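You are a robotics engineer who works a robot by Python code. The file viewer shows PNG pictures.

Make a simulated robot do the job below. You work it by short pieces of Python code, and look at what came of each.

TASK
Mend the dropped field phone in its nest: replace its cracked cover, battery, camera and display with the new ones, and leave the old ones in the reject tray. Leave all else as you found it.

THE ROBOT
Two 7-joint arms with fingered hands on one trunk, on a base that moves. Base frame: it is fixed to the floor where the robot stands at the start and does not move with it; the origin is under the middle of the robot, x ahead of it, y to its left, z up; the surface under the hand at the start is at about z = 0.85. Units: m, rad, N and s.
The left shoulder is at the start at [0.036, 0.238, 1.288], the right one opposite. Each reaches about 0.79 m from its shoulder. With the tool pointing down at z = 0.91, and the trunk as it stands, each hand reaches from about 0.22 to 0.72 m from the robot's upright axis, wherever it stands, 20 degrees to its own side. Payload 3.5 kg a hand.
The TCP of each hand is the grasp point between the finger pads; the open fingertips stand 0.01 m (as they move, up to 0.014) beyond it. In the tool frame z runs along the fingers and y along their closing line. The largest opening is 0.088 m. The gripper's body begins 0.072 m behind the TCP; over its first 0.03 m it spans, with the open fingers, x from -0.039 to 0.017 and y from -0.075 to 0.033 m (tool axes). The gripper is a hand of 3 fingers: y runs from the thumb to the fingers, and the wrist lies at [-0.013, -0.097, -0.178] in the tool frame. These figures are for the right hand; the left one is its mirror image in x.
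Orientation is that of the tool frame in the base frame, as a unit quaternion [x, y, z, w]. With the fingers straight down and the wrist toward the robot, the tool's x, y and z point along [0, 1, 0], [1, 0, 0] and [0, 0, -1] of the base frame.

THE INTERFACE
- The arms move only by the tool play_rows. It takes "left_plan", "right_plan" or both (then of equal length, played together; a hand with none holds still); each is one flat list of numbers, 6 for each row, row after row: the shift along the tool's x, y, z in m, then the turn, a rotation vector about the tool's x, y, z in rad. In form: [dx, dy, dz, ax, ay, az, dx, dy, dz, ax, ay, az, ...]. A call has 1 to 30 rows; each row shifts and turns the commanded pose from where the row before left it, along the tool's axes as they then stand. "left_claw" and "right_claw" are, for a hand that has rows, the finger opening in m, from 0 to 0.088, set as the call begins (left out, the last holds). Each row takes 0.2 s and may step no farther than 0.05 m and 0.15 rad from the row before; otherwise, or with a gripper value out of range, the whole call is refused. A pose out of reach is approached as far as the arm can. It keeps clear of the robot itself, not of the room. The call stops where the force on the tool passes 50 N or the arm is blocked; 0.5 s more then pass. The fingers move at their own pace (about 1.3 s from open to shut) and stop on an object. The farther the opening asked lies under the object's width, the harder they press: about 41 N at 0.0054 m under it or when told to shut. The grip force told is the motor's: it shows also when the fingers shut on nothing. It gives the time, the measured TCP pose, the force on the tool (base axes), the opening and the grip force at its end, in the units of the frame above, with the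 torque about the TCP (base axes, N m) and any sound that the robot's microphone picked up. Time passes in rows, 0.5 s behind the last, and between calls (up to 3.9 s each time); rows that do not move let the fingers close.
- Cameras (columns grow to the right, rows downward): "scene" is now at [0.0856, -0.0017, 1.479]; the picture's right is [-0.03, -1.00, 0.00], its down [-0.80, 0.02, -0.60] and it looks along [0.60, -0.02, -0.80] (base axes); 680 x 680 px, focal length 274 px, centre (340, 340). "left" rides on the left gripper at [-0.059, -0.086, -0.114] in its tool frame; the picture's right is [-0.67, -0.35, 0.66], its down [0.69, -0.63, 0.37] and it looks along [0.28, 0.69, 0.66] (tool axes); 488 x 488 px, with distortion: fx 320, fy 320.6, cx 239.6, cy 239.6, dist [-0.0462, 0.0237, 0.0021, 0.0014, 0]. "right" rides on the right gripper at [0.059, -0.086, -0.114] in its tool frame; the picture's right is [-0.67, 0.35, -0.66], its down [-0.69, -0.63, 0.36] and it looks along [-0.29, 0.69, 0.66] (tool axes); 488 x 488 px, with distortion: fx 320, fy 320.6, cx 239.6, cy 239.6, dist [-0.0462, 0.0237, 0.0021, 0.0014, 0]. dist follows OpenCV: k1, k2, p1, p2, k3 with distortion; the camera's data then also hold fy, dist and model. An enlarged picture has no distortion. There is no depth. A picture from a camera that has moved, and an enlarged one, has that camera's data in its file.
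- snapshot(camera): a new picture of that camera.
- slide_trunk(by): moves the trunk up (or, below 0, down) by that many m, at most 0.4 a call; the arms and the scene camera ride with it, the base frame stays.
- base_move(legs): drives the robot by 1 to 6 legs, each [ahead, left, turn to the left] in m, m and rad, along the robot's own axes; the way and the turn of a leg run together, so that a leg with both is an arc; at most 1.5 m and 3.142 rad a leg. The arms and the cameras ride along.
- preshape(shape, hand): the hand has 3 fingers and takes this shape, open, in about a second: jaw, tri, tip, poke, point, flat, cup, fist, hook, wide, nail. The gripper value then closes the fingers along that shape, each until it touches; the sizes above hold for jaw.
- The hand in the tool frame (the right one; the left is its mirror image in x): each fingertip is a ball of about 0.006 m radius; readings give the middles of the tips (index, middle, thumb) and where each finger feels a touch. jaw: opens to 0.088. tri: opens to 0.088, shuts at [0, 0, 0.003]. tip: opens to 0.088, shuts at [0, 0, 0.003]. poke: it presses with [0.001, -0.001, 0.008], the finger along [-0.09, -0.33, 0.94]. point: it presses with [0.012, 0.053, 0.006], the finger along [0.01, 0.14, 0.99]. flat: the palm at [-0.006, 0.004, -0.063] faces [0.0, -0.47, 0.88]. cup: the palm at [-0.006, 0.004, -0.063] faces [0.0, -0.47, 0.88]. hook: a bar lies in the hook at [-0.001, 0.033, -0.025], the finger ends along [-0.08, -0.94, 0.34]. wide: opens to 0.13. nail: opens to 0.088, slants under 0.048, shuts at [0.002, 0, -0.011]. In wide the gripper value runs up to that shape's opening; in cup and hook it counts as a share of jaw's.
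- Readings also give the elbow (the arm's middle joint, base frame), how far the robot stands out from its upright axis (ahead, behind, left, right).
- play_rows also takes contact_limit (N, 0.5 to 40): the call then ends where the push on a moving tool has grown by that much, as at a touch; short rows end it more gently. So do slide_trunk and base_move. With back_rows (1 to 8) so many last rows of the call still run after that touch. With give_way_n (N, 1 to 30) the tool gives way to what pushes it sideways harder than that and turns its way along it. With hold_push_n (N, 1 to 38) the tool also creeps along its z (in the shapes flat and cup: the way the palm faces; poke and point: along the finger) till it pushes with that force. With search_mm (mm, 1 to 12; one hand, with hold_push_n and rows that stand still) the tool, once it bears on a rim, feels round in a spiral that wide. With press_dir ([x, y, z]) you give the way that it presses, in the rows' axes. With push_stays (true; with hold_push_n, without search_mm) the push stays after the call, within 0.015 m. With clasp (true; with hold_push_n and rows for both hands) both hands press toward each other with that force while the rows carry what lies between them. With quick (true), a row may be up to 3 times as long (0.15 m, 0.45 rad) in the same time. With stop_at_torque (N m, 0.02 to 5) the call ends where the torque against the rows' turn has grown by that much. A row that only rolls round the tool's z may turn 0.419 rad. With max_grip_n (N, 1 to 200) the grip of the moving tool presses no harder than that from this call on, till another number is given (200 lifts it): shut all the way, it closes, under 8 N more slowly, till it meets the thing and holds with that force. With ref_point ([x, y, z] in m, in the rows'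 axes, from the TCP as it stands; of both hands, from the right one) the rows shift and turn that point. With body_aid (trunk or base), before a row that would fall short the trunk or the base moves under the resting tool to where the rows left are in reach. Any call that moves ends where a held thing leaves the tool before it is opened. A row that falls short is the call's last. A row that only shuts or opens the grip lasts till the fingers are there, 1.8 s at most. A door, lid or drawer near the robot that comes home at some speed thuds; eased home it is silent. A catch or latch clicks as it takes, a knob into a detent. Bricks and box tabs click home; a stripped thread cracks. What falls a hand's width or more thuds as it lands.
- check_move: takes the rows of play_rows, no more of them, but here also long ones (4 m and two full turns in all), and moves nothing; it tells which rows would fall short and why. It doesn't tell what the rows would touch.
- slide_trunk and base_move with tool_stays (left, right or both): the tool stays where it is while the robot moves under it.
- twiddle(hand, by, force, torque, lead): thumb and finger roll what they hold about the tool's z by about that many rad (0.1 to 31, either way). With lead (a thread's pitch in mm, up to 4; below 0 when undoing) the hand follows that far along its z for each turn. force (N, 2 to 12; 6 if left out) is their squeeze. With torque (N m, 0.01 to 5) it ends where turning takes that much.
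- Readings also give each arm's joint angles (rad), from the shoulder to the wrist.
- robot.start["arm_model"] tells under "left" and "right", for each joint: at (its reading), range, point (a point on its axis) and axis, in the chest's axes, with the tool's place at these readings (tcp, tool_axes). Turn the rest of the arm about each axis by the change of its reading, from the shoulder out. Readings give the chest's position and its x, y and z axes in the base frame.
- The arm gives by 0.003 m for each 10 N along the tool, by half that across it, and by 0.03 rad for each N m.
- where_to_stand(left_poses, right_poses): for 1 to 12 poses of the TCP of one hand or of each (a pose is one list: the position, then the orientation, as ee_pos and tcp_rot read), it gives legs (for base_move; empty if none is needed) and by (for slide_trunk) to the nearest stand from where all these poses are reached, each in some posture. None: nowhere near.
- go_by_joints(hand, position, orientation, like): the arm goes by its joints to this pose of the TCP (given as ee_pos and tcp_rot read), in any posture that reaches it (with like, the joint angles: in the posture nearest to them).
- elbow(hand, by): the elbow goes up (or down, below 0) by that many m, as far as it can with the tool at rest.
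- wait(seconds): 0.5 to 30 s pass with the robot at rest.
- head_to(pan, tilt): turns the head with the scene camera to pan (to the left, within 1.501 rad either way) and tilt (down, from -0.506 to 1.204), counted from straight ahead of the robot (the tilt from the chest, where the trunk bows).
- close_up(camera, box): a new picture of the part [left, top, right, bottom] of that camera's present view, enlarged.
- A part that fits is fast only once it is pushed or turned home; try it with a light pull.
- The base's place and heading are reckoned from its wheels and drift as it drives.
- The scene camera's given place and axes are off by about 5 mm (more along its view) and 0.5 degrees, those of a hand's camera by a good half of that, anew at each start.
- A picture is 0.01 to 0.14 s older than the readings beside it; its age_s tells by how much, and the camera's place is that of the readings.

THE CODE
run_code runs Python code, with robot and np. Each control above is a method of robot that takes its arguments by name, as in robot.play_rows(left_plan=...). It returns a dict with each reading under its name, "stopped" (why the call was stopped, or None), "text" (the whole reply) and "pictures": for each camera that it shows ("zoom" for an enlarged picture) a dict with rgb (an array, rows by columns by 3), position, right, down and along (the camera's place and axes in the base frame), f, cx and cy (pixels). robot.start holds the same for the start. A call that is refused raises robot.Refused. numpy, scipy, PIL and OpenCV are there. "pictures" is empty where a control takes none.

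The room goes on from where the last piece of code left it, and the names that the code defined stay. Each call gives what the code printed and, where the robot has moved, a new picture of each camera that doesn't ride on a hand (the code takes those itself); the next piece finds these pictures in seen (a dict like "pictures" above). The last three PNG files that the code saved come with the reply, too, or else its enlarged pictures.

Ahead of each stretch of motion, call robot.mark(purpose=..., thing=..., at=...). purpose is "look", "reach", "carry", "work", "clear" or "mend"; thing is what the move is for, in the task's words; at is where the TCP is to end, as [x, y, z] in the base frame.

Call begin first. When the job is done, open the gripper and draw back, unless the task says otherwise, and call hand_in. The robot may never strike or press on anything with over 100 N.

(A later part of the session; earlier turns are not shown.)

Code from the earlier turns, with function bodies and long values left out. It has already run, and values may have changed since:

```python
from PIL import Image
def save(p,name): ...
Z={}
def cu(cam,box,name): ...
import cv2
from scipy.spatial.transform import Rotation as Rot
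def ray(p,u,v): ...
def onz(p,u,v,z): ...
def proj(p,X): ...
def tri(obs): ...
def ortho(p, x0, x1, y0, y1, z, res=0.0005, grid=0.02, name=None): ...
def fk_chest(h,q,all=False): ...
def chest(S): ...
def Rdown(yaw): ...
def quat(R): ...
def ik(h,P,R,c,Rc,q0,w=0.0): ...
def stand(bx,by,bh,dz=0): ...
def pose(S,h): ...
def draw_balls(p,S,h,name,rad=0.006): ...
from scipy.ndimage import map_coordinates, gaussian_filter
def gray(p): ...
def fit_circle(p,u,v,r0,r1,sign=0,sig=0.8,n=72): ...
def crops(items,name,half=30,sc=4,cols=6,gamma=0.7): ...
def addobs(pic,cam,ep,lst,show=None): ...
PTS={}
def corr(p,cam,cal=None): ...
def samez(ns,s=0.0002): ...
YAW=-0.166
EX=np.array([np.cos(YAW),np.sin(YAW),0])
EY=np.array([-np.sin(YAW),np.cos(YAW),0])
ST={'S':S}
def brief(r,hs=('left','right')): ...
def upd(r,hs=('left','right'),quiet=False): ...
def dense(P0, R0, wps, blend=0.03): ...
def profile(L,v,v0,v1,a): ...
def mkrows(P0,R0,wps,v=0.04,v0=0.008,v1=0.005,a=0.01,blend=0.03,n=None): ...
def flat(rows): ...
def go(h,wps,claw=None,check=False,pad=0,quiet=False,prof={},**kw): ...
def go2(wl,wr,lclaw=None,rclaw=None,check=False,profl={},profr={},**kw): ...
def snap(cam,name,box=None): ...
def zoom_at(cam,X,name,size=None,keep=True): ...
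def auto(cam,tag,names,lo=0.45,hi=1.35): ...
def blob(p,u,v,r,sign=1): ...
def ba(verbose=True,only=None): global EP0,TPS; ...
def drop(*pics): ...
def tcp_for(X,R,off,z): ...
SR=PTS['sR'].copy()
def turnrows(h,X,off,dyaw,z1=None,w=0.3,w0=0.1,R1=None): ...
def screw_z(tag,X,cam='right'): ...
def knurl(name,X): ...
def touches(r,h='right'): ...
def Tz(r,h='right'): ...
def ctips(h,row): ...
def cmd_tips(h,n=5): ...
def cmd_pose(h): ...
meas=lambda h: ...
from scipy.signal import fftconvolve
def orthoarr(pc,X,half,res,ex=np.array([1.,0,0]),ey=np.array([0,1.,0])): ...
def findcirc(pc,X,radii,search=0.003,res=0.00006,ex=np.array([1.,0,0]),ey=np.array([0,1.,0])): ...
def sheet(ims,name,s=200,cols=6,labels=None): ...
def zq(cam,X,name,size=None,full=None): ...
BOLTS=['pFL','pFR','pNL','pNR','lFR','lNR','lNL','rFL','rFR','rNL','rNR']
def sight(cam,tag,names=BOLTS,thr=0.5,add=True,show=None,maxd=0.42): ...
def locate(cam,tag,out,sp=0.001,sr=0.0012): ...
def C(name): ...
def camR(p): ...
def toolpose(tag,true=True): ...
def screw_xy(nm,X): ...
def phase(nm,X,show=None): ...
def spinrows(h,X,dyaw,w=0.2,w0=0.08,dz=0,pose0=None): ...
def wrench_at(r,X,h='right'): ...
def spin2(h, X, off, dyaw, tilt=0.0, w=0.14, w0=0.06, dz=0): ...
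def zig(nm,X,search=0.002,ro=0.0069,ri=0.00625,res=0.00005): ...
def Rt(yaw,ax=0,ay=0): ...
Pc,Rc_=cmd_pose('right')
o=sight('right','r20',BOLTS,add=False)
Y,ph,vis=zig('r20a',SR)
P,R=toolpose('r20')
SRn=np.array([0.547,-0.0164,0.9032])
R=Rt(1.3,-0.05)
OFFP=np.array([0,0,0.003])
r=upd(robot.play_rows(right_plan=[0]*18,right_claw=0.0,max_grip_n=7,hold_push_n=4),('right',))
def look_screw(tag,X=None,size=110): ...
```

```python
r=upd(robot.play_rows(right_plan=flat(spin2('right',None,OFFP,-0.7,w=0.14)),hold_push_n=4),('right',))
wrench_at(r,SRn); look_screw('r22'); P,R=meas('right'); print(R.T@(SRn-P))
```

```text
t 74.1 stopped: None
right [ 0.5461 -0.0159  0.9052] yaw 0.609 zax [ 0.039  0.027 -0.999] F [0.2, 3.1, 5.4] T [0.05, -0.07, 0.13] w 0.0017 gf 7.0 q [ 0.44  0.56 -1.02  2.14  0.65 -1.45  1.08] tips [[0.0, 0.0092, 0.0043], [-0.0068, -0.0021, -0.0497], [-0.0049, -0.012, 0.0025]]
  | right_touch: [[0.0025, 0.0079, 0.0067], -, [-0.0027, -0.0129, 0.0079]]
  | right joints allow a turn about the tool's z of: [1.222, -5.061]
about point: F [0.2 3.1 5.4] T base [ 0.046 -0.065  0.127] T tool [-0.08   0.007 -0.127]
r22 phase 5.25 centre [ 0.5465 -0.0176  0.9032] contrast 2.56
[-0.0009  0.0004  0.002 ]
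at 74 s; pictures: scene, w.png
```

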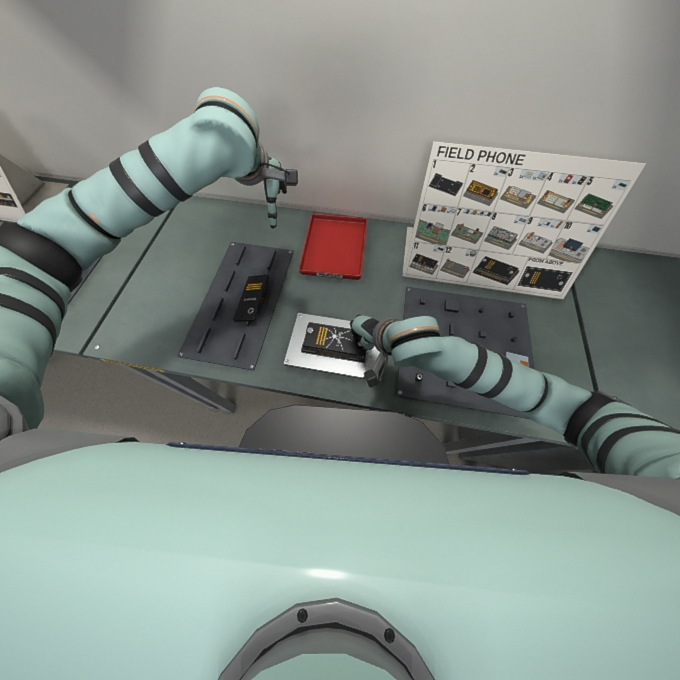

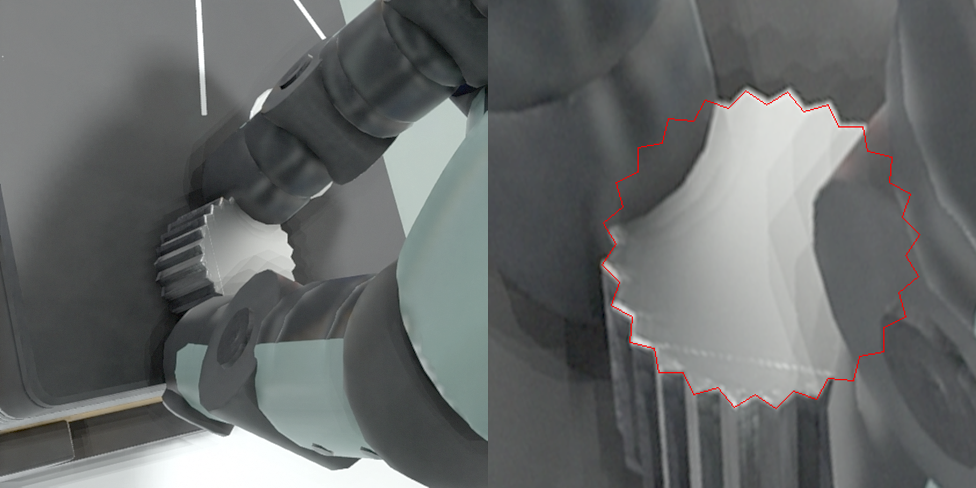

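```python
r=upd(robot.play_rows(right_plan=[0]*18,hold_push_n=8),('right',),True)
r=upd(robot.play_rows(right_plan=[0]*24,right_claw=0.0,max_grip_n=28,hold_push_n=8),('right',))
wrench_at(r,SRn); look_screw('r23'); P,R=meas('right'); print(R.T@(SRn-P))
```

```text
t 76.0 stopped: None
right [ 0.5465 -0.016   0.9048] yaw 0.608 zax [ 0.038  0.03  -0.999] F [1.2, 2.0, 8.7] T [-0.02, -0.04, 0.18] w 0.0002 gf 27.8 q [ 0.44  0.56 -1.02  2.13  0.65 -1.44  1.08] tips [[0.0011, 0.0084, 0.0035], [-0.0068, -0.0021, -0.0497], [-0.0047, -0.0111, 0.0027]]
  | left_mean force: [0.06, 0.02, -0.4]
  | right_mean force: [1.61, 2.92, 7.93]
  | right_touch: [[0.0011, 0.0069, 0.0054], -, [-0.0026, -0.0135, 0.0084]]
  | right joints allow a turn about the tool's z of: [1.222, -5.061]
about point: F [1.2 2.  8.7] T base [-0.02  -0.034  0.179] T tool [-0.016 -0.027 -0.18 ]
r23 phase 5.25 centre [ 0.5458 -0.017   0.9032] contrast 1.94
[-0.0006  0.0001  0.0016]
at 76 s; pictures: scene, w.png
```

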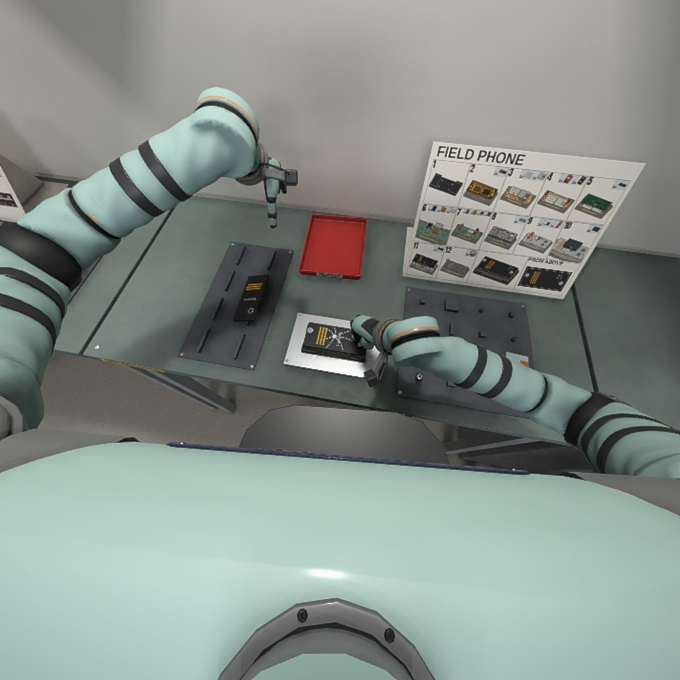

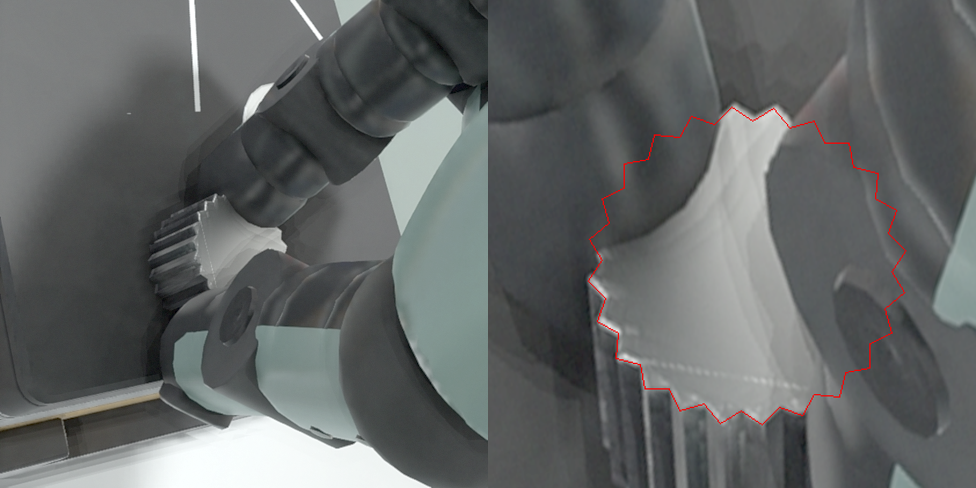

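```python
robot.mark(purpose='mend',thing='right thumb screw of the cracked cover',at=[0.527,-0.014,0.917])
Pc,Rc_=cmd_pose('right'); R=Rdown(YAW); OFFI=np.array([0,0.0262,0.009])
K=SR+0.006*(EX*np.cos(-0.3)+EY*np.sin(-0.3))
r=go('right',[(np.r_[Pc[:2],0.9185],Rc_),(tcp_for(K,R,OFFI,0.9175),R)],claw=0.04,max_grip_n=200,prof=dict(v=0.04,v0=0.003,v1=0.01,a=0.006,blend=0.008))
o=sight('right','r24',BOLTS,add=False); locate('right','r24',o)
Y,ph=look_screw('r24a'); P,R=toolpose('r24'); print(Y,P,cmd_pose('right')[0],'screw in tool',R.T@(Y-P))
```

```text
t 79.0 stopped: None
right [ 0.5256 -0.014   0.917 ] yaw -0.170 zax [-0.003  0.    -1.   ] F [0.0, -0.3, -0.2] T [-0.02, 0.0, 0.02] w 0.0382 gf 0.1 q [ 0.14  0.11 -0.91  2.11  0.35 -2.17  1.7 ] tips [[0.0005, 0.0271, 0.0037], [-0.007, -0.003, -0.0395], [-0.0003, -0.0273, 0.0029]]
  | right joints allow a turn about the tool's z of: [0.349, -5.934]
r24 used ['pFL', 'pNR'] cam shift mm [ 0.2   0.44 -0.75] rot [ 0.1 -0.2 -0.5] res 0.3
r24a phase 6.0 centre [ 0.5471 -0.0164  0.9032] contrast 3.62
[ 0.5471 -0.0164  0.9032] [ 0.5263 -0.0154  0.9165] [ 0.5263 -0.0147  0.917 ] screw in tool [0.0025 0.0208 0.0132]
at 79 s; pictures: scene, w.png
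```

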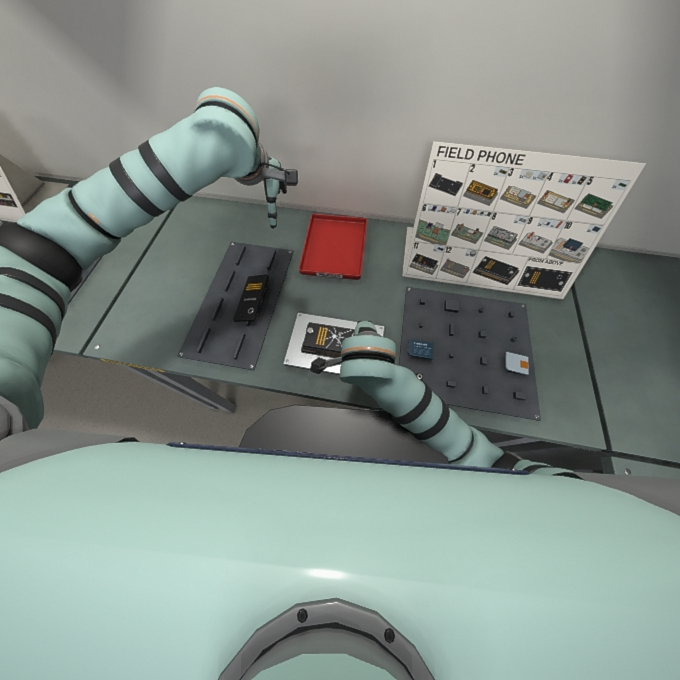

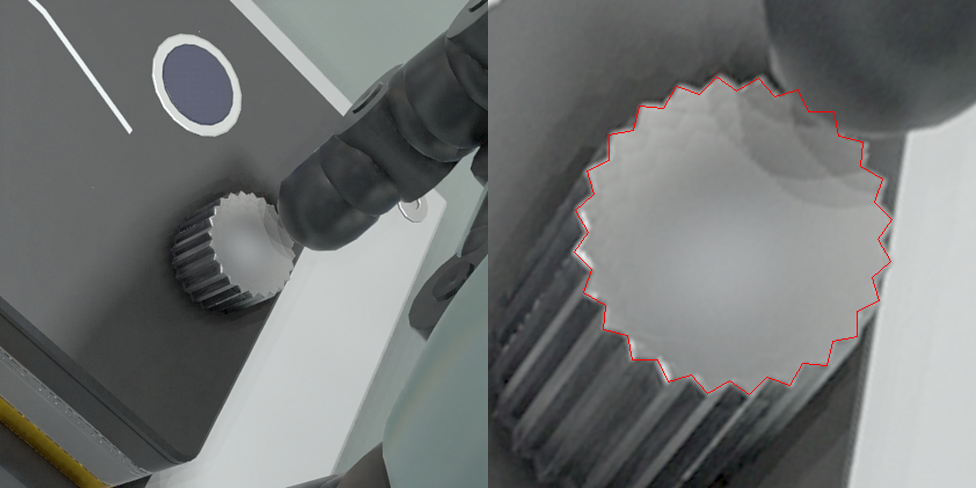

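```python
robot.mark(purpose='work',thing='right thumb screw of the cracked cover',at=[0.528,-0.005,0.912])
upd(robot.play_rows(right_plan=[0,-0.0005,0.003,0,0,0, 0,0,0.001,0,0,0]),('right',),True)
r=upd(robot.play_rows(right_plan=[0]*24+[0.0012,0,0,0,0,0]*4+[0]*6,hold_push_n=30),('right',))
wrench_at(r,SRn); look_screw('r25'); P,R=meas('right'); print('screw in tool',R.T@(SRn-P),'F tool',R.T@np.array(r['right_wrist_force']))
```

```text
t 81.8 stopped: None
right [ 0.5264 -0.0136  0.9117] yaw -0.176 zax [ 0.034 -0.003 -0.999] F [-3.9, -7.3, 34.1] T [-0.16, -0.89, -0.22] w 0.0369 gf 0.1 q [ 0.15  0.13 -0.94  2.09  0.29 -2.12  1.71] tips [[-0.0004, 0.0245, 0.0048], [-0.007, -0.003, -0.0395], [-0.0003, -0.0273, 0.0029]]
  | right_touch: [[0.0023, 0.0281, 0.0104], -, -]
  | right joints allow a turn about the tool's z of: [0.349, -5.934]
about point: F [-3.9 -7.3 34.1] T base [-0.002 -0.221 -0.059] T tool [-0.218  0.034  0.059]
r25 phase 5.25 centre [ 0.5472 -0.0163  0.9032] contrast 3.56
screw in tool [0.0008 0.0205 0.0092] F tool [ -7.7676  -1.409  -34.1905]
at 82 s; pictures: scene, w.png
```

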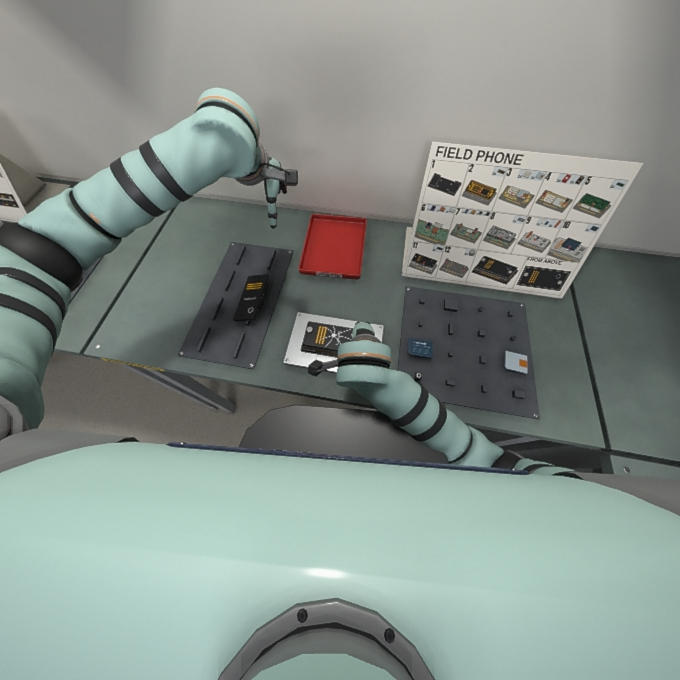

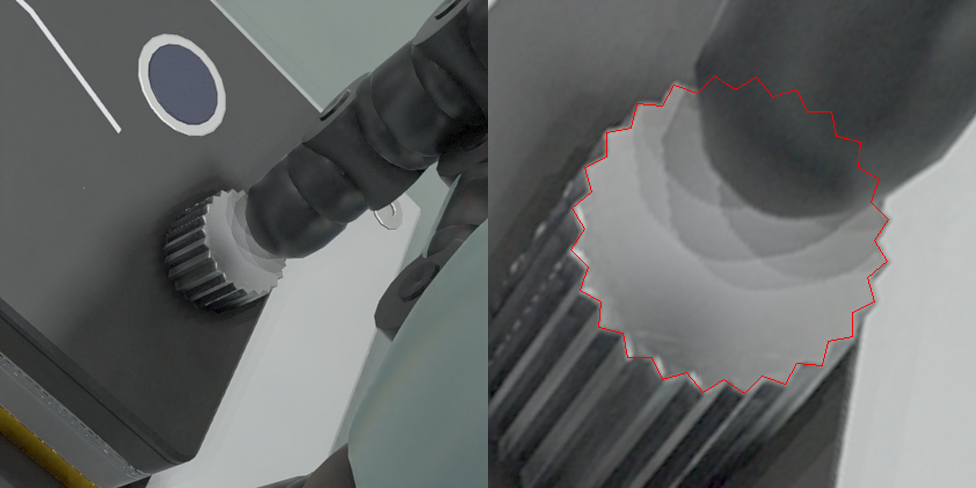

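```python
r=upd(robot.play_rows(right_plan=[0.00125,0,0,0,0,0]*4+[0]*12,hold_push_n=32),('right',))
wrench_at(r,SRn); look_screw('r26'); P,R=meas('right'); print('screw in tool',R.T@(SRn-P),'F tool',R.T@np.array(r['right_wrist_force']))
```

```text
t 83.5 stopped: None
right [ 0.5271 -0.0063  0.9055] yaw -0.171 zax [ 0.016  0.    -1.   ] F [-0.5, -2.3, 13.8] T [0.01, -0.44, -0.08] w 0.0432 gf 0.0 q [ 0.15  0.12 -0.94  2.06  0.3  -2.11  1.72] tips [[0.0034, 0.0276, 0.0038], [-0.007, -0.003, -0.0395], [-0.0003, -0.0273, 0.0029]]
  | left_mean force: [0.16, -0.06, -0.09]
  | right_mean force: [-1.81, -5.58, 18.72]
  | right_touch: [[0.007, 0.0303, 0.0101], -, -]
  | right joints allow a turn about the tool's z of: [0.349, -5.934]
about point: F [-0.5 -2.3 13.8] T base [ 0.155 -0.167 -0.029] T tool [-0.138  0.18   0.032]
r26 phase 5.25 centre [ 0.546  -0.0144  0.9032] contrast 6.91
screw in tool [-0.0066  0.0213  0.0026] F tool [ -2.3138   0.1117 -13.8063]
at 84 s; pictures: scene, w.png
```

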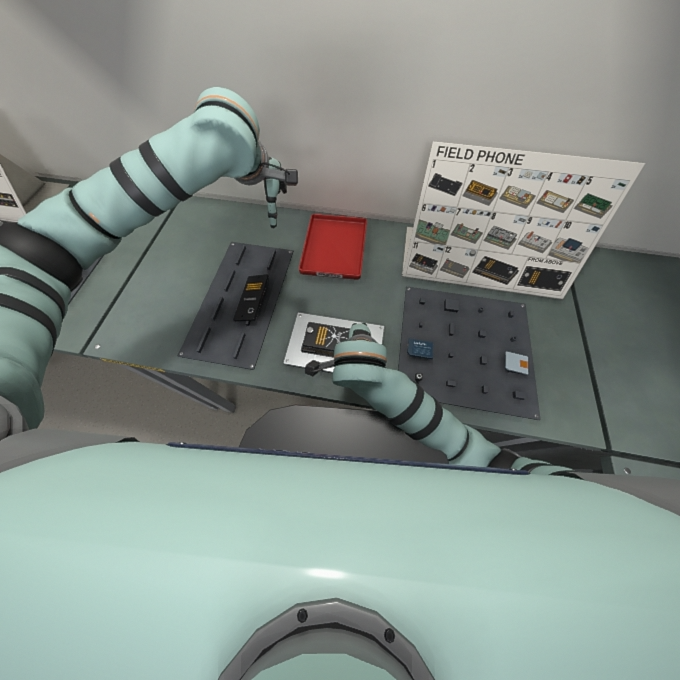

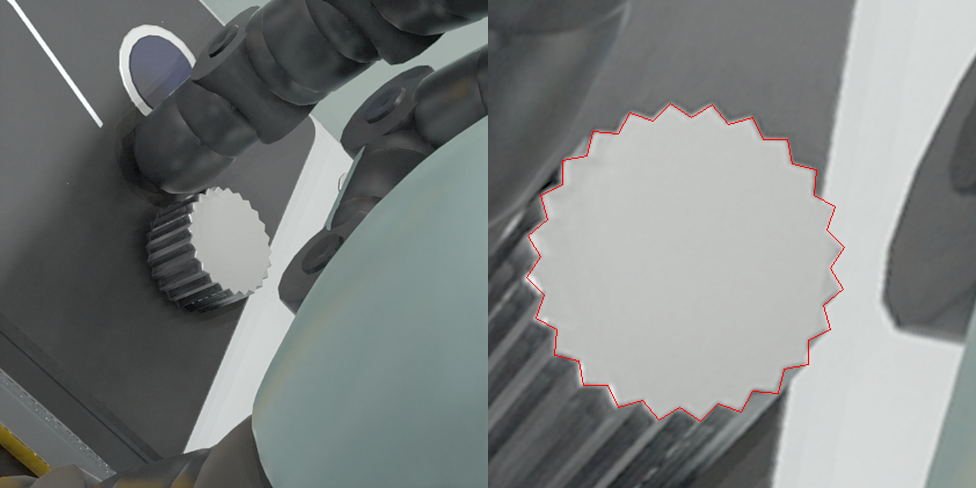

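```python
robot.mark(purpose='mend',thing='right thumb screw of the cracked cover',at=[SR[0],SR[1],0.917])
Pc,Rc_=cmd_pose('right'); R=Rt(YAW,-0.025); OFFP=np.array([0.0015,0,0.003])
r=go('right',[(np.r_[Pc[:2],0.918],Rc_),(tcp_for(SRn,R,OFFP,0.918),R)],prof=dict(v=0.012,v0=0.006,v1=0.004,a=0.004,blend=0.005),quiet=True)
r=go('right',[(tcp_for(SRn,R,OFFP,0.9155),R)],claw=0.021,quiet=False,prof=dict(v=0.001,v0=0.001,v1=0.001))
o=sight('right','r27',BOLTS,add=False); locate('right','r27',o)
Y,ph=look_screw('r27a'); P,R=toolpose('r27'); print(Y,P,cmd_pose('right')[0],'screw in tool',R.T@(Y-P))
```

```text
t 86.5 stopped: None
right [ 0.5464 -0.0175  0.9167] yaw -0.163 zax [ 0.021 -0.    -1.   ] F [-0.1, -0.7, 0.2] T [0.05, 0.02, 0.0] w 0.0189 gf 0.0 q [ 0.18  0.12 -0.88  2.08  0.34 -2.1   1.65] tips [[0.0002, 0.016, 0.0031], [-0.0068, -0.0038, -0.0388], [0.0, -0.0171, 0.0032]]
  | right joints allow a turn about the tool's z of: [0.349, -5.76]
r27 used ['pFL', 'pFR', 'pNR'] cam shift mm [ 0.3  -0.64  0.24] rot [-0.   0.3 -0.2] res 0.4
r27a phase 5.25 centre [ 0.5468 -0.0159  0.9032] contrast 3.97
[ 0.5468 -0.0159  0.9032] [ 0.5473 -0.0188  0.916 ] [ 0.5469 -0.0177  0.9157] screw in tool [ 0.0028 -0.0012  0.0127]
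at 86 s; pictures: scene, w.png
```

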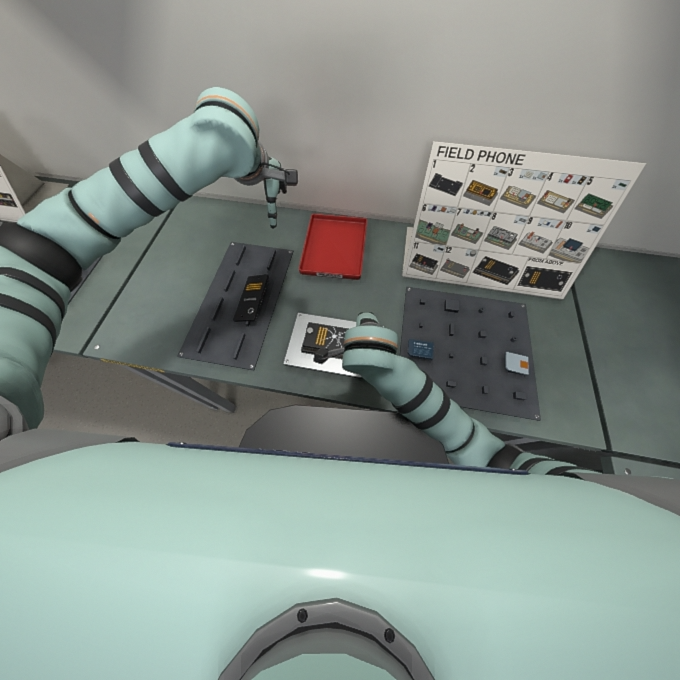

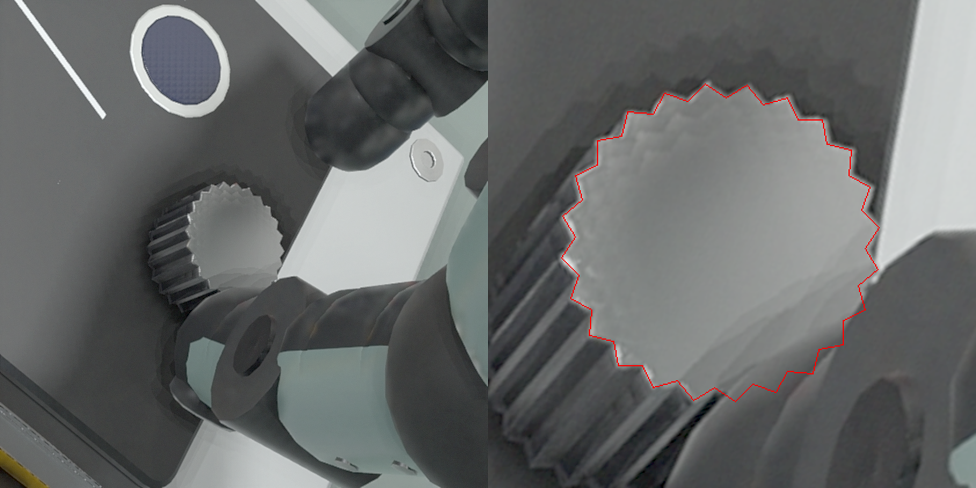

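```python
robot.mark(purpose='work',thing='right thumb screw of the cracked cover',at=[SR[0],SR[1]+0.008,0.905])
upd(robot.play_rows(right_plan=[0.001,-0.001,0.004,0,0,0, 0,0,0.004,0,0,0, 0,0,0.002,0,0,0]),('right',),True)
r=upd(robot.play_rows(right_plan=[0]*12,hold_push_n=3),('right',),True)
r=upd(robot.play_rows(right_plan=[0]*24,right_claw=0.0,max_grip_n=25,hold_push_n=3),('right',))
wrench_at(r,SRn); look_screw('r28'); P,R=meas('right'); print('screw in tool',R.T@(SRn-P),'F tool',R.T@np.array(r['right_wrist_force']))
```

```text
t 89.4 stopped: None
right [ 0.5449 -0.0168  0.9059] yaw -0.163 zax [ 0.021 -0.    -1.   ] F [0.9, -0.3, 2.6] T [0.0, -0.02, 0.06] w 0.0056 gf 25.0 q [ 0.19  0.14 -0.9   2.05  0.33 -2.07  1.68] tips [[0.0013, 0.0111, 0.0029], [-0.0069, -0.0029, -0.0437], [-0.0009, -0.0089, 0.0034]]
  | left_mean force: [-0.02, 0.36, -0.2]
  | right_mean force: [-0.24, 0.08, 2.5]
  | right_touch: [[-0.0007, 0.0082, 0.0034], -, [-0.0007, -0.0069, 0.0028]]
  | right joints allow a turn about the tool's z of: [0.349, -5.76]
about point: F [ 0.9 -0.3  2.6] T base [-0.    -0.012  0.061] T tool [-0.012  0.003 -0.061]
r28 phase 5.25 centre [ 0.548  -0.0151  0.9032] contrast 1.92
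screw in tool [0.0007 0.002  0.0027] F tool [-0.142   0.9912 -2.5802]
at 89 s; pictures: scene, w.png
```

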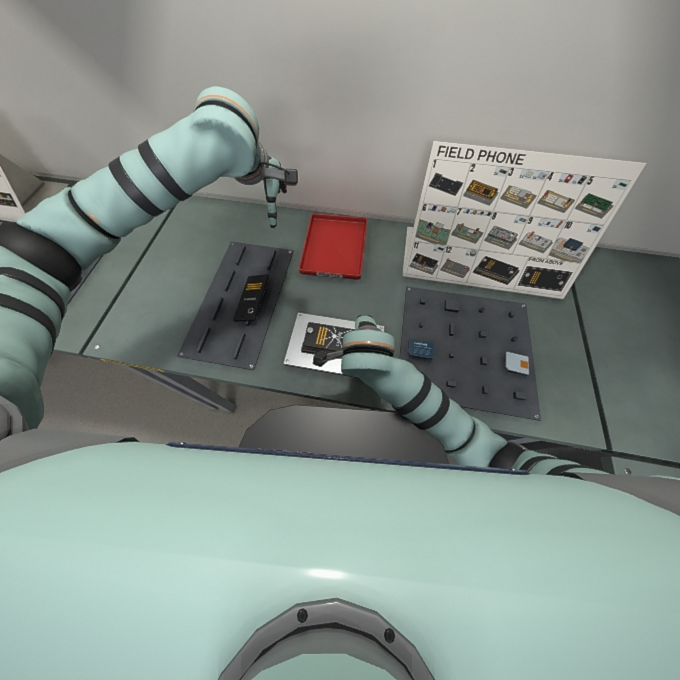

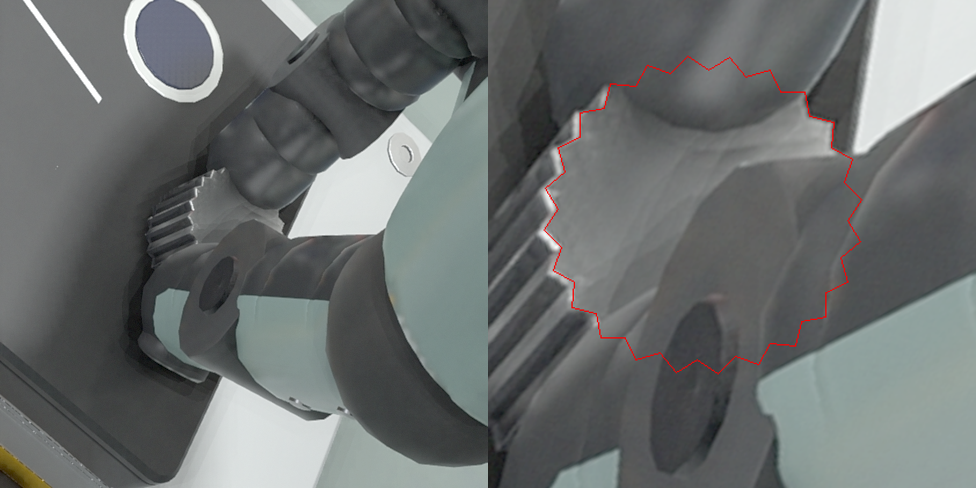

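```python
r=upd(robot.play_rows(right_plan=[0]*6+[0.0015,0,0,0,0,0]*4+[0]*12,hold_push_n=8),('right',))
wrench_at(r,SRn); look_screw('r29'); P,R=meas('right'); print('screw in tool',R.T@(SRn-P),'F tool',R.T@np.array(r['right_wrist_force']))
```

```text
t 91.3 stopped: None
right [ 0.5455 -0.0141  0.9054] yaw -0.168 zax [ 0.024 -0.006 -1.   ] F [-2.2, -7.5, 5.7] T [0.0, 0.01, 0.01] w 0.0051 gf 25.0 q [ 0.19  0.13 -0.91  2.03  0.32 -2.08  1.68] tips [[0.0002, 0.0113, 0.0027], [-0.0077, -0.0024, -0.0496], [-0.0029, -0.009, 0.0019]]
  | left_mean force: [0.75, 0.15, 0.19]
  | right_mean force: [-3.13, -7.22, 8.62]
  | right_touch: [[-0.0005, 0.008, 0.0041], -, [-0.0026, -0.0064, 0.0046]]
  | right joints allow a turn about the tool's z of: [0.349, -5.76]
about point: F [-2.2 -7.5  5.7] T base [0.03  0.014 0.026] T tool [ 0.018  0.028 -0.026]
r29 phase 5.25 centre [ 0.5459 -0.015   0.9032] contrast 2.58
screw in tool [-0.002   0.0018  0.0022] F tool [-7.7753 -0.7723 -5.7033]
at 91 s; pictures: scene, w.png
```

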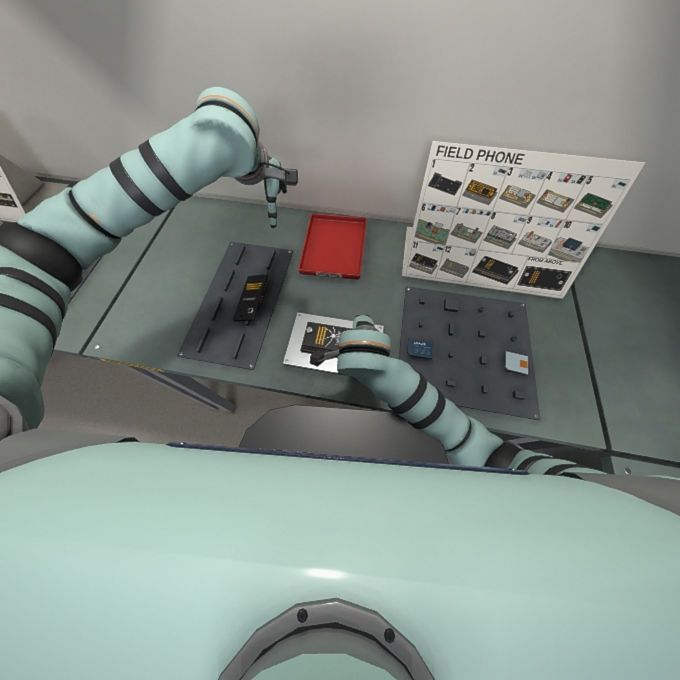

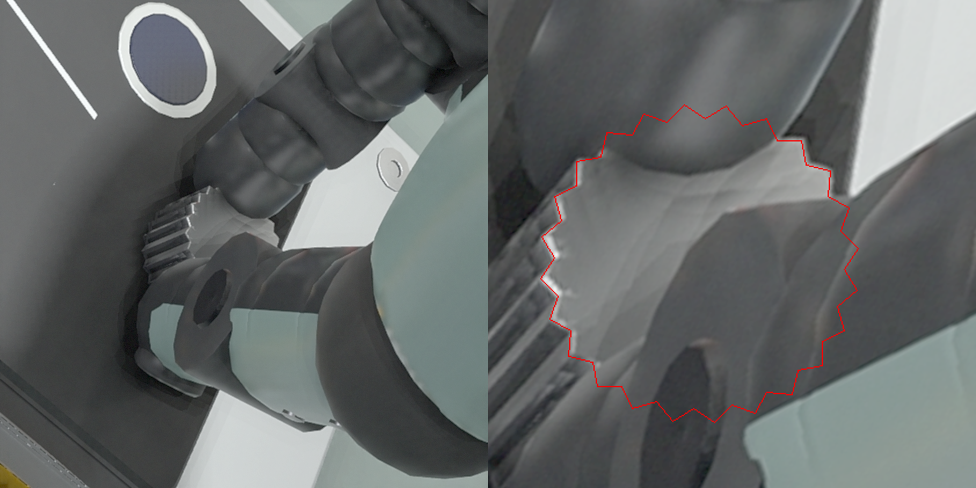

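```python
cc,RR=chest(ST['S']); q0=np.array(ST['S']['right_joint angles'])
for X in [SR,PTS['sL']]:
  for g in [0.8,1.0]:
    q=q0
    for yaw in [-0.8,-0.5,-0.166,0.3,0.8,1.2]:
        R=Rt(yaw,0,g); q,ep,er,mg=ik('right',X-R@[0,0,0.003],R,cc,RR,q); pts=fk_chest('right',q,True)[2]
        print(X[1].round(2),g,yaw,q.round(2),'%.3f mg %.2f'%(ep,mg),'elbow',(cc+RR@pts[3]).round(2),'wrist',(cc+RR@pts[5]).round(2))
```

```text
-0.02 0.8 -0.8 [-0.04  0.27 -0.98  2.07 -0.29 -1.48  2.5 ] 0.000 mg 0.44 elbow [ 0.21 -0.27  0.98] wrist [ 0.38 -0.04  1.02]
-0.02 0.8 -0.5 [ 0.1   0.5  -1.02  2.13 -0.1  -1.26  2.36] 0.000 mg 0.38 elbow [ 0.25 -0.34  1.01] wrist [ 0.4  -0.09  1.02]
-0.02 0.8 -0.166 [ 0.31  0.73 -1.11  2.12  0.08 -0.93  2.2 ] 0.000 mg 0.40 elbow [ 0.31 -0.4   1.05] wrist [ 0.43 -0.14  1.02]
-0.02 0.8 0.3 [ 0.77  0.9  -1.47  1.97  0.21 -0.35  1.98] 0.000 mg 0.54 elbow [ 0.41 -0.42  1.14] wrist [ 0.5  -0.18  1.02]
-0.02 0.8 0.8 [ 1.21  0.79 -1.89  1.68 -0.05  0.32  1.96] 0.000 mg 0.68 elbow [ 0.49 -0.37  1.22] wrist [ 0.58 -0.18  1.02]
-0.02 0.8 1.2 [ 1.33  0.6  -2.    1.39 -0.28  0.83  1.81] 0.000 mg 0.57 elbow [ 0.52 -0.31  1.23] wrist [ 0.64 -0.16  1.02]
-0.02 1.0 -0.8 [-0.03  0.37 -1.05  2.03 -0.5  -1.3   2.76] 0.000 mg 0.25 elbow [ 0.21 -0.3   0.99] wrist [ 0.37 -0.06  0.99]
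-0.02 1.0 -0.5 [ 0.13  0.6  -1.11  2.08 -0.36 -1.04  2.66] 0.000 mg 0.34 elbow [ 0.26 -0.37  1.02] wrist [ 0.39 -0.11  0.99]
-0.02 1.0 -0.166 [ 0.35  0.8  -1.22  2.04 -0.29 -0.67  2.58] 0.000 mg 0.42 elbow [ 0.32 -0.41  1.07] wrist [ 0.42 -0.16  0.99]
-0.02 1.0 0.3 [ 0.68  0.89 -1.42  1.86 -0.38 -0.06  2.47] 0.000 mg 0.53 elbow [ 0.39 -0.42  1.13] wrist [ 0.5  -0.2   0.99]
-0.02 1.0 0.8 [ 0.93  0.78 -1.55  1.53 -0.57  0.64  2.25] 0.000 mg 0.75 elbow [ 0.45 -0.38  1.15] wrist [ 0.59 -0.2   0.99]
-0.02 1.0 1.2 [ 1.08  0.57 -1.64  1.19 -0.72  1.18  1.98] 0.000 mg 0.92 elbow [ 0.49 -0.32  1.16] wrist [ 0.66 -0.16  0.99]
0.1 0.8 -0.8 [ 0.16 -0.04 -1.08  1.71 -0.3  -1.61  2.64] 0.000 mg 0.36 elbow [ 0.28 -0.18  0.98] wrist [0.41 0.07 1.02]
0.1 0.8 -0.5 [ 0.29  0.16 -1.12  1.82 -0.1  -1.4   2.46] 0.000 mg 0.54 elbow [ 0.31 -0.24  0.99] wrist [0.43 0.02 1.02]
0.1 0.8 -0.166 [ 0.49  0.37 -1.2   1.86  0.11 -1.1   2.28] 0.000 mg 0.65 elbow [ 0.37 -0.29  1.03] wrist [ 0.46 -0.02  1.02]
0.1 0.8 0.3 [ 0.89  0.54 -1.48  1.75  0.32 -0.51  2.04] 0.000 mg 0.77 elbow [ 0.46 -0.33  1.12] wrist [ 0.53 -0.06  1.02]
0.1 0.8 0.8 [ 1.31  0.44 -1.9   1.43  0.11  0.27  2.03] 0.000 mg 0.66 elbow [ 0.52 -0.27  1.21] wrist [ 0.61 -0.07  1.02]
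0.1 0.8 1.2 [ 1.39  0.23 -2.03  1.04 -0.15  0.89  1.87] 0.000 mg 0.54 elbow [ 0.53 -0.2   1.21] wrist [ 0.67 -0.04  1.02]
0.1 1.0 -0.8 [ 0.18  0.05 -1.16  1.69 -0.47 -1.46  2.87] 0.000 mg 0.13 elbow [ 0.28 -0.2   0.98] wrist [0.4  0.06 0.99]
0.1 1.0 -0.5 [ 0.33  0.26 -1.22  1.8  -0.3  -1.22  2.73] 0.000 mg 0.27 elbow [ 0.32 -0.27  1.  ] wrist [0.42 0.01 0.99]
0.1 1.0 -0.166 [ 0.55  0.45 -1.33  1.82 -0.17 -0.87  2.63] 0.000 mg 0.37 elbow [ 0.38 -0.32  1.04] wrist [ 0.46 -0.04  0.99]
0.1 1.0 0.3 [ 0.87  0.56 -1.53  1.66 -0.21 -0.24  2.53] 0.000 mg 0.47 elbow [ 0.45 -0.33  1.11] wrist [ 0.53 -0.08  0.99]
0.1 1.0 0.8 [ 1.08  0.44 -1.64  1.28 -0.4   0.54  2.3 ] 0.000 mg 0.71 elbow [ 0.5  -0.29  1.15] wrist [ 0.62 -0.08  0.99]
0.1 1.0 1.2 [ 1.18  0.18 -1.73  0.76 -0.57  1.24  1.96] 0.000 mg 0.58 elbow [ 0.51 -0.2   1.15] wrist [ 0.69 -0.05  0.99]
at 91 s; pictures: none, as the robot has not moved
```

```python
robot.mark(purpose='reach',thing='right thumb screw of the cracked cover',at=[SR[0],SR[1],0.914])
upd(robot.play_rows(right_plan=[-0.003,0,-0.001,0,0,0]*2,right_claw=0.021),('right',),True)
Pc,Rc_=cmd_pose('right'); R=Rt(-0.3,-0.03,0.9); OFFP=np.array([0,0,0.003])
def tcp_at(X,R,off): return np.array(X)-R@off
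r=go('right',[(np.r_[Pc[:2],0.916],Rt(-0.18,-0.03,0.1)),(tcp_at([SRn[0],SRn[1],0.912],R,OFFP),R)],prof=dict(v=0.04,v0=0.006,v1=0.01,a=0.012,blend=0.008))
o=sight('right','r30',BOLTS,add=False); locate('right','r30',o)
Y,ph=look_screw('r30a'); P,R=toolpose('r30'); print(Y,P+R@OFFP,cmd_pose('right')[0]+R@OFFP)
Image.fromarray(Z['r30']['rgb']).save('r30.png')
```

```text
t 94.9 stopped: None
right [ 0.5455 -0.0181  0.9139] yaw -0.310 zax [ 0.254  0.743 -0.62 ] F [-0.6, 0.2, -0.1] T [0.04, 0.02, -0.02] w 0.0229 gf 0.1 q [-0.04  0.51 -0.83  2.13 -0.02 -0.84  1.93] tips [[-0.0002, 0.0162, 0.0038], [-0.0063, -0.0024, -0.0391], [0.0001, -0.017, 0.002]]
  | right joints allow a turn about the tool's z of: [1.047, -5.061]
r30 used [] cam shift mm [0. 0. 0.] rot [0. 0. 0.] res None
r30a phase 6.75 centre [ 0.5488 -0.0171  0.9032] contrast 2.75
[ 0.5488 -0.0171  0.9032] [ 0.5476 -0.0184  0.9131] [ 0.5471 -0.0164  0.9121]
at 95 s; pictures: scene, w.png, r30.png
```

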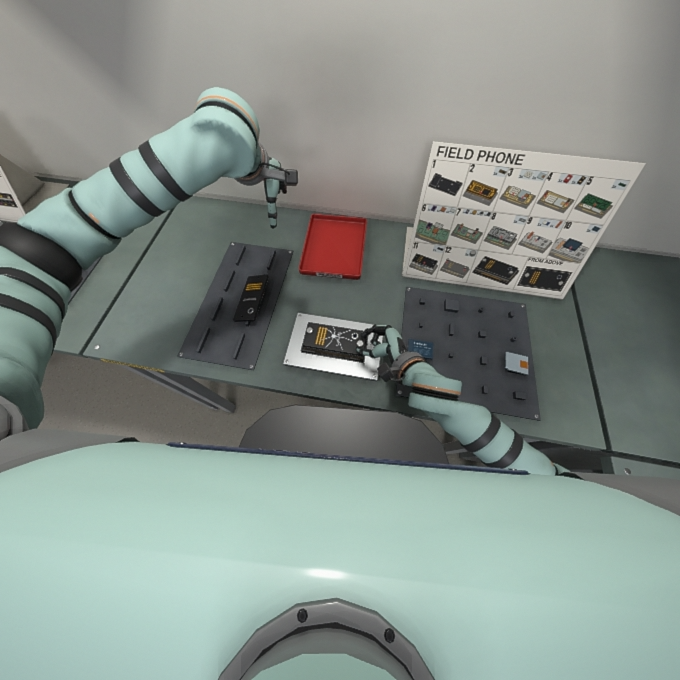

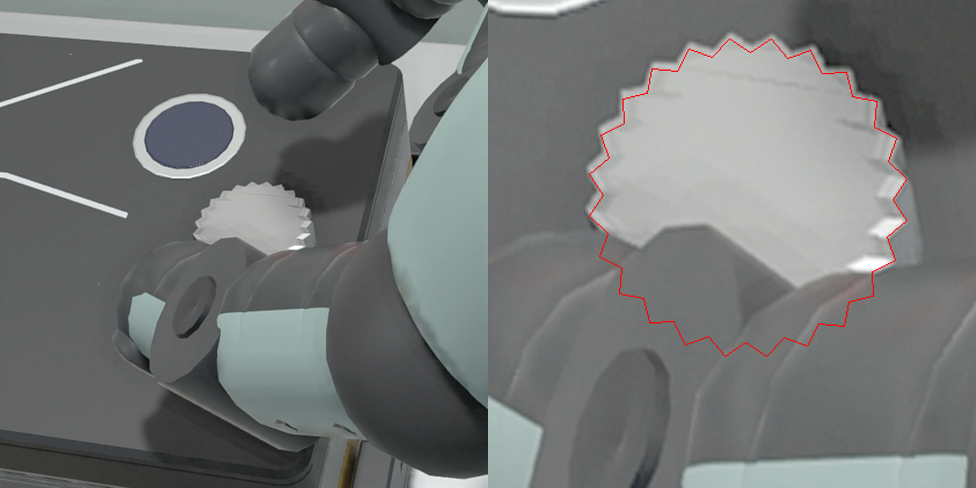

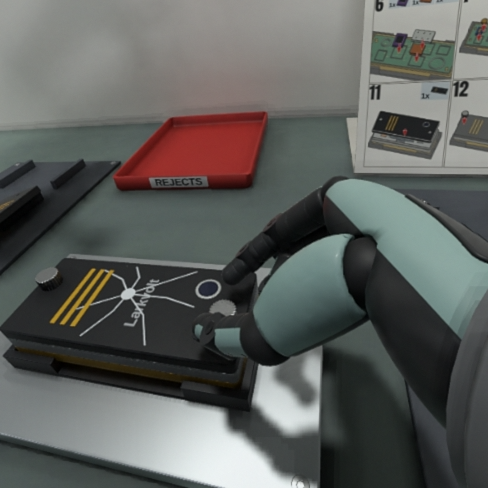

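```python
R=Rt(-0.3,-0.03,0.9)
robot.mark(purpose='work',thing='right thumb screw of the cracked cover',at=[SR[0],SR[1],0.903])
r=go('right',[(tcp_at([0.5474,-0.0155,0.8995],R,OFFP),R)],contact_limit=2.5,prof=dict(v=0.002,v0=0.002,v1=0.001,a=0.002))
P,R_=meas('right'); print('pinch centre',P+R_@OFFP)
r=upd(robot.play_rows(right_plan=[0]*24,right_claw=0.0,max_grip_n=25),('right',))
wrench_at(r,SRn); look_screw('r31'); P,R_=meas('right'); print('tips',P+np.array(r['right_fingertips'])@R_.T)
```

```text
t 96.8 stopped: stopped in row 7 (right hand): the force on the tool changed by as much as was asked; the commanded pose now lies on the row's line, as far along as the tool got
right [ 0.5456 -0.0174  0.9048] yaw -0.311 zax [ 0.255  0.74  -0.622] F [-0.3, 0.0, 0.1] T [0.02, 0.0, 0.01] w 0.0229 gf 0.0 q [-0.04  0.51 -0.84  2.1  -0.05 -0.82  1.94] tips [[-0.0002, 0.0162, 0.0038], [-0.0063, -0.0024, -0.0391], [0.001, -0.0169, 0.0026]]
  | right_touch: [-, -, [-0.0042, -0.0173, 0.0092]]
  | right joints allow a turn about the tool's z of: [1.047, -5.061]
  | stopped in row 7 (right hand): the force on the tool changed by as much as was asked; the commanded pose now lies on the row's line, as far along as the tool got
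pinch centre [ 0.5464 -0.0152  0.9029]
t 98.5 stopped: None
right [ 0.5458 -0.0176  0.9049] yaw -0.311 zax [ 0.255  0.74  -0.622] F [-0.2, -0.1, 0.0] T [0.0, -0.03, -0.01] w 0.011 gf 11.4 q [-0.04  0.51 -0.84  2.1  -0.05 -0.81  1.94] tips [[0.0019, 0.0101, 0.0031], [-0.0071, -0.0026, -0.0451], [0.0012, -0.0109, 0.0017]]
  | left_mean force: [0.11, 0.15, 0.04]
  | right_mean force: [0.16, 0.05, 0.89]
  | right_touch: [[0.0006, 0.007, 0.0029], -, [0.0007, -0.007, 0.0022]]
  | right joints allow a turn about the tool's z of: [1.047, -5.061]
about point: F [-0.2 -0.1  0. ] T base [ 0.   -0.03 -0.01] T tool [-0.026  0.009 -0.016]
r31 phase 5.25 centre [ 0.5472 -0.0161  0.9032] contrast 3.93
tips [[ 0.5565 -0.0173  0.9047]
 [ 0.5306 -0.0544  0.9273]
 [ 0.5361 -0.0123  0.9045]]
at 99 s; pictures: scene, w.png
```

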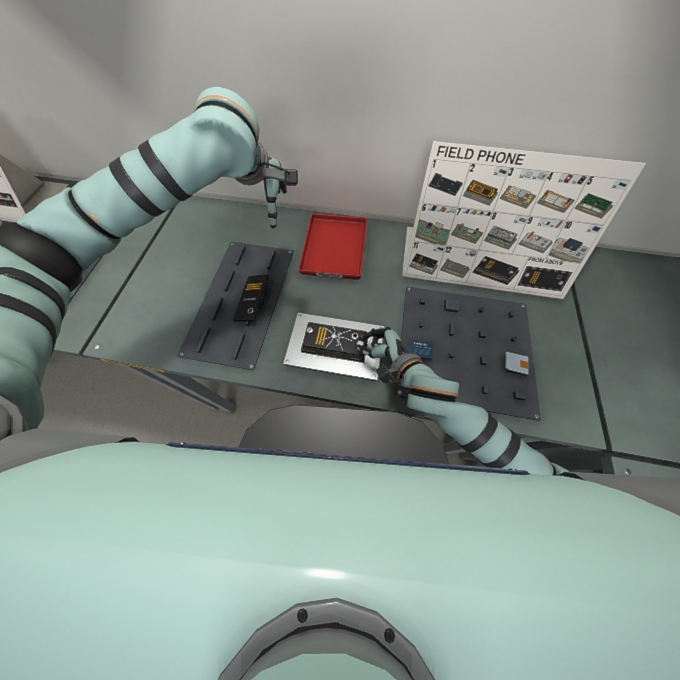

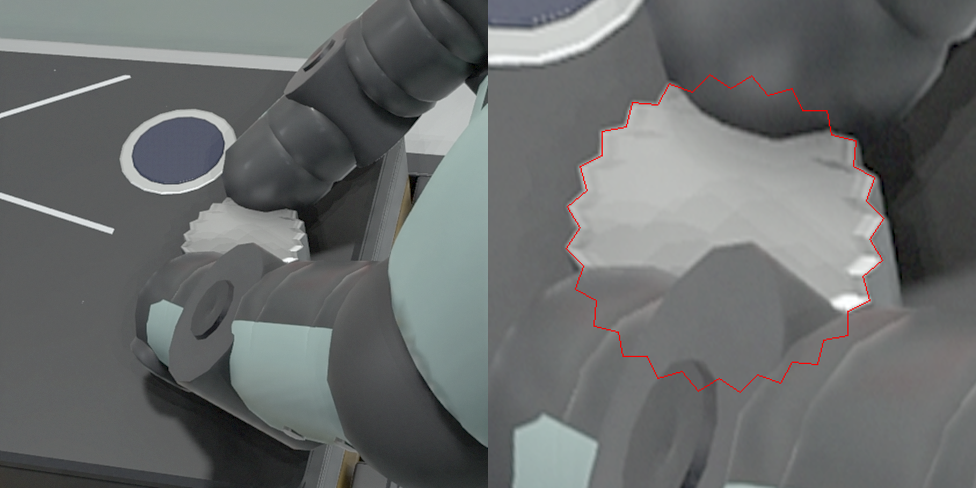

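```python
def pivot_rows(h,off,rv,n,shift=np.zeros(3)):
    P0,R0=cmd_pose(h); A=P0+R0@off; rows=[];P,R=P0,R0
    for i in range(n):
        t=(i+1)/n; R2=Rot.from_rotvec(np.array(rv)*t).as_matrix()@R0; P2=A+np.array(shift)*t-R2@off
        rows.append(np.r_[R.T@(P2-P),Rot.from_matrix(R.T@R2).as_rotvec()]); P,R=P2,R2
    return np.array(rows)
rows=pivot_rows('right',np.array([0.001,-0.011,0.003]),np.array([0.31,0.95,0])*0.13,3,shift=[0,-0.0008,-0.0008])
r=upd(robot.play_rows(right_plan=flat(np.vstack([np.zeros((1,6)),rows])),right_claw=0.016),('right',))
r=upd(robot.play_rows(right_plan=[0]*36,right_claw=0.0,max_grip_n=25),('right',))
wrench_at(r,SRn); look_screw('r32'); P,R_=meas('right'); print('tips',P+np.array(r['right_fingertips'])@R_.T)
```

```text
t 100.2 stopped: None
right [ 0.5472 -0.019   0.9049] yaw -0.312 zax [ 0.182  0.767 -0.616] F [0.7, 0.9, 3.5] T [0.02, -0.07, 0.0] w 0.0133 gf 0.0 q [ 0.01  0.54 -0.83  2.12  0.16 -0.91  1.96] tips [[0.0011, 0.0117, 0.0027], [-0.0071, -0.0026, -0.0451], [0.0017, -0.0126, 0.0024]]
  | right_touch: [[-0.0032, 0.0123, 0.0094], -, -]
  | right joints allow a turn about the tool's z of: [1.047, -5.236]
t 101.7 stopped: None
right [ 0.5472 -0.0187  0.904 ] yaw -0.312 zax [ 0.18   0.765 -0.618] F [3.9, -0.4, 3.7] T [0.04, 0.03, -0.01] w 0.0088 gf 25.5 q [ 0.01  0.54 -0.83  2.12  0.16 -0.91  1.96] tips [[0.0009, 0.0073, 0.0017], [-0.0083, -0.003, -0.0466], [0.005, -0.0054, 0.001]]
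  | left_mean force: [-0.07, -0.09, -0.14]
  | right_mean force: [1.92, 0.33, 3.95]
  | right_touch: [[0.0009, 0.005, 0.0017], -, [0.0011, -0.0058, 0.0058]]
  | right joints allow a turn about the tool's z of: [1.047, -5.236]
about point: F [ 3.9 -0.4  3.7] T base [ 0.032  0.032 -0.001] T tool [0.026 0.02  0.031]
r32 phase 12.75 centre [ 0.5454 -0.0155  0.9032] contrast 1.86
tips [[ 0.5547 -0.0191  0.9029]
 [ 0.5337 -0.0581  0.9266]
 [ 0.5436 -0.0135  0.9078]]
at 102 s; pictures: scene, w.png
```

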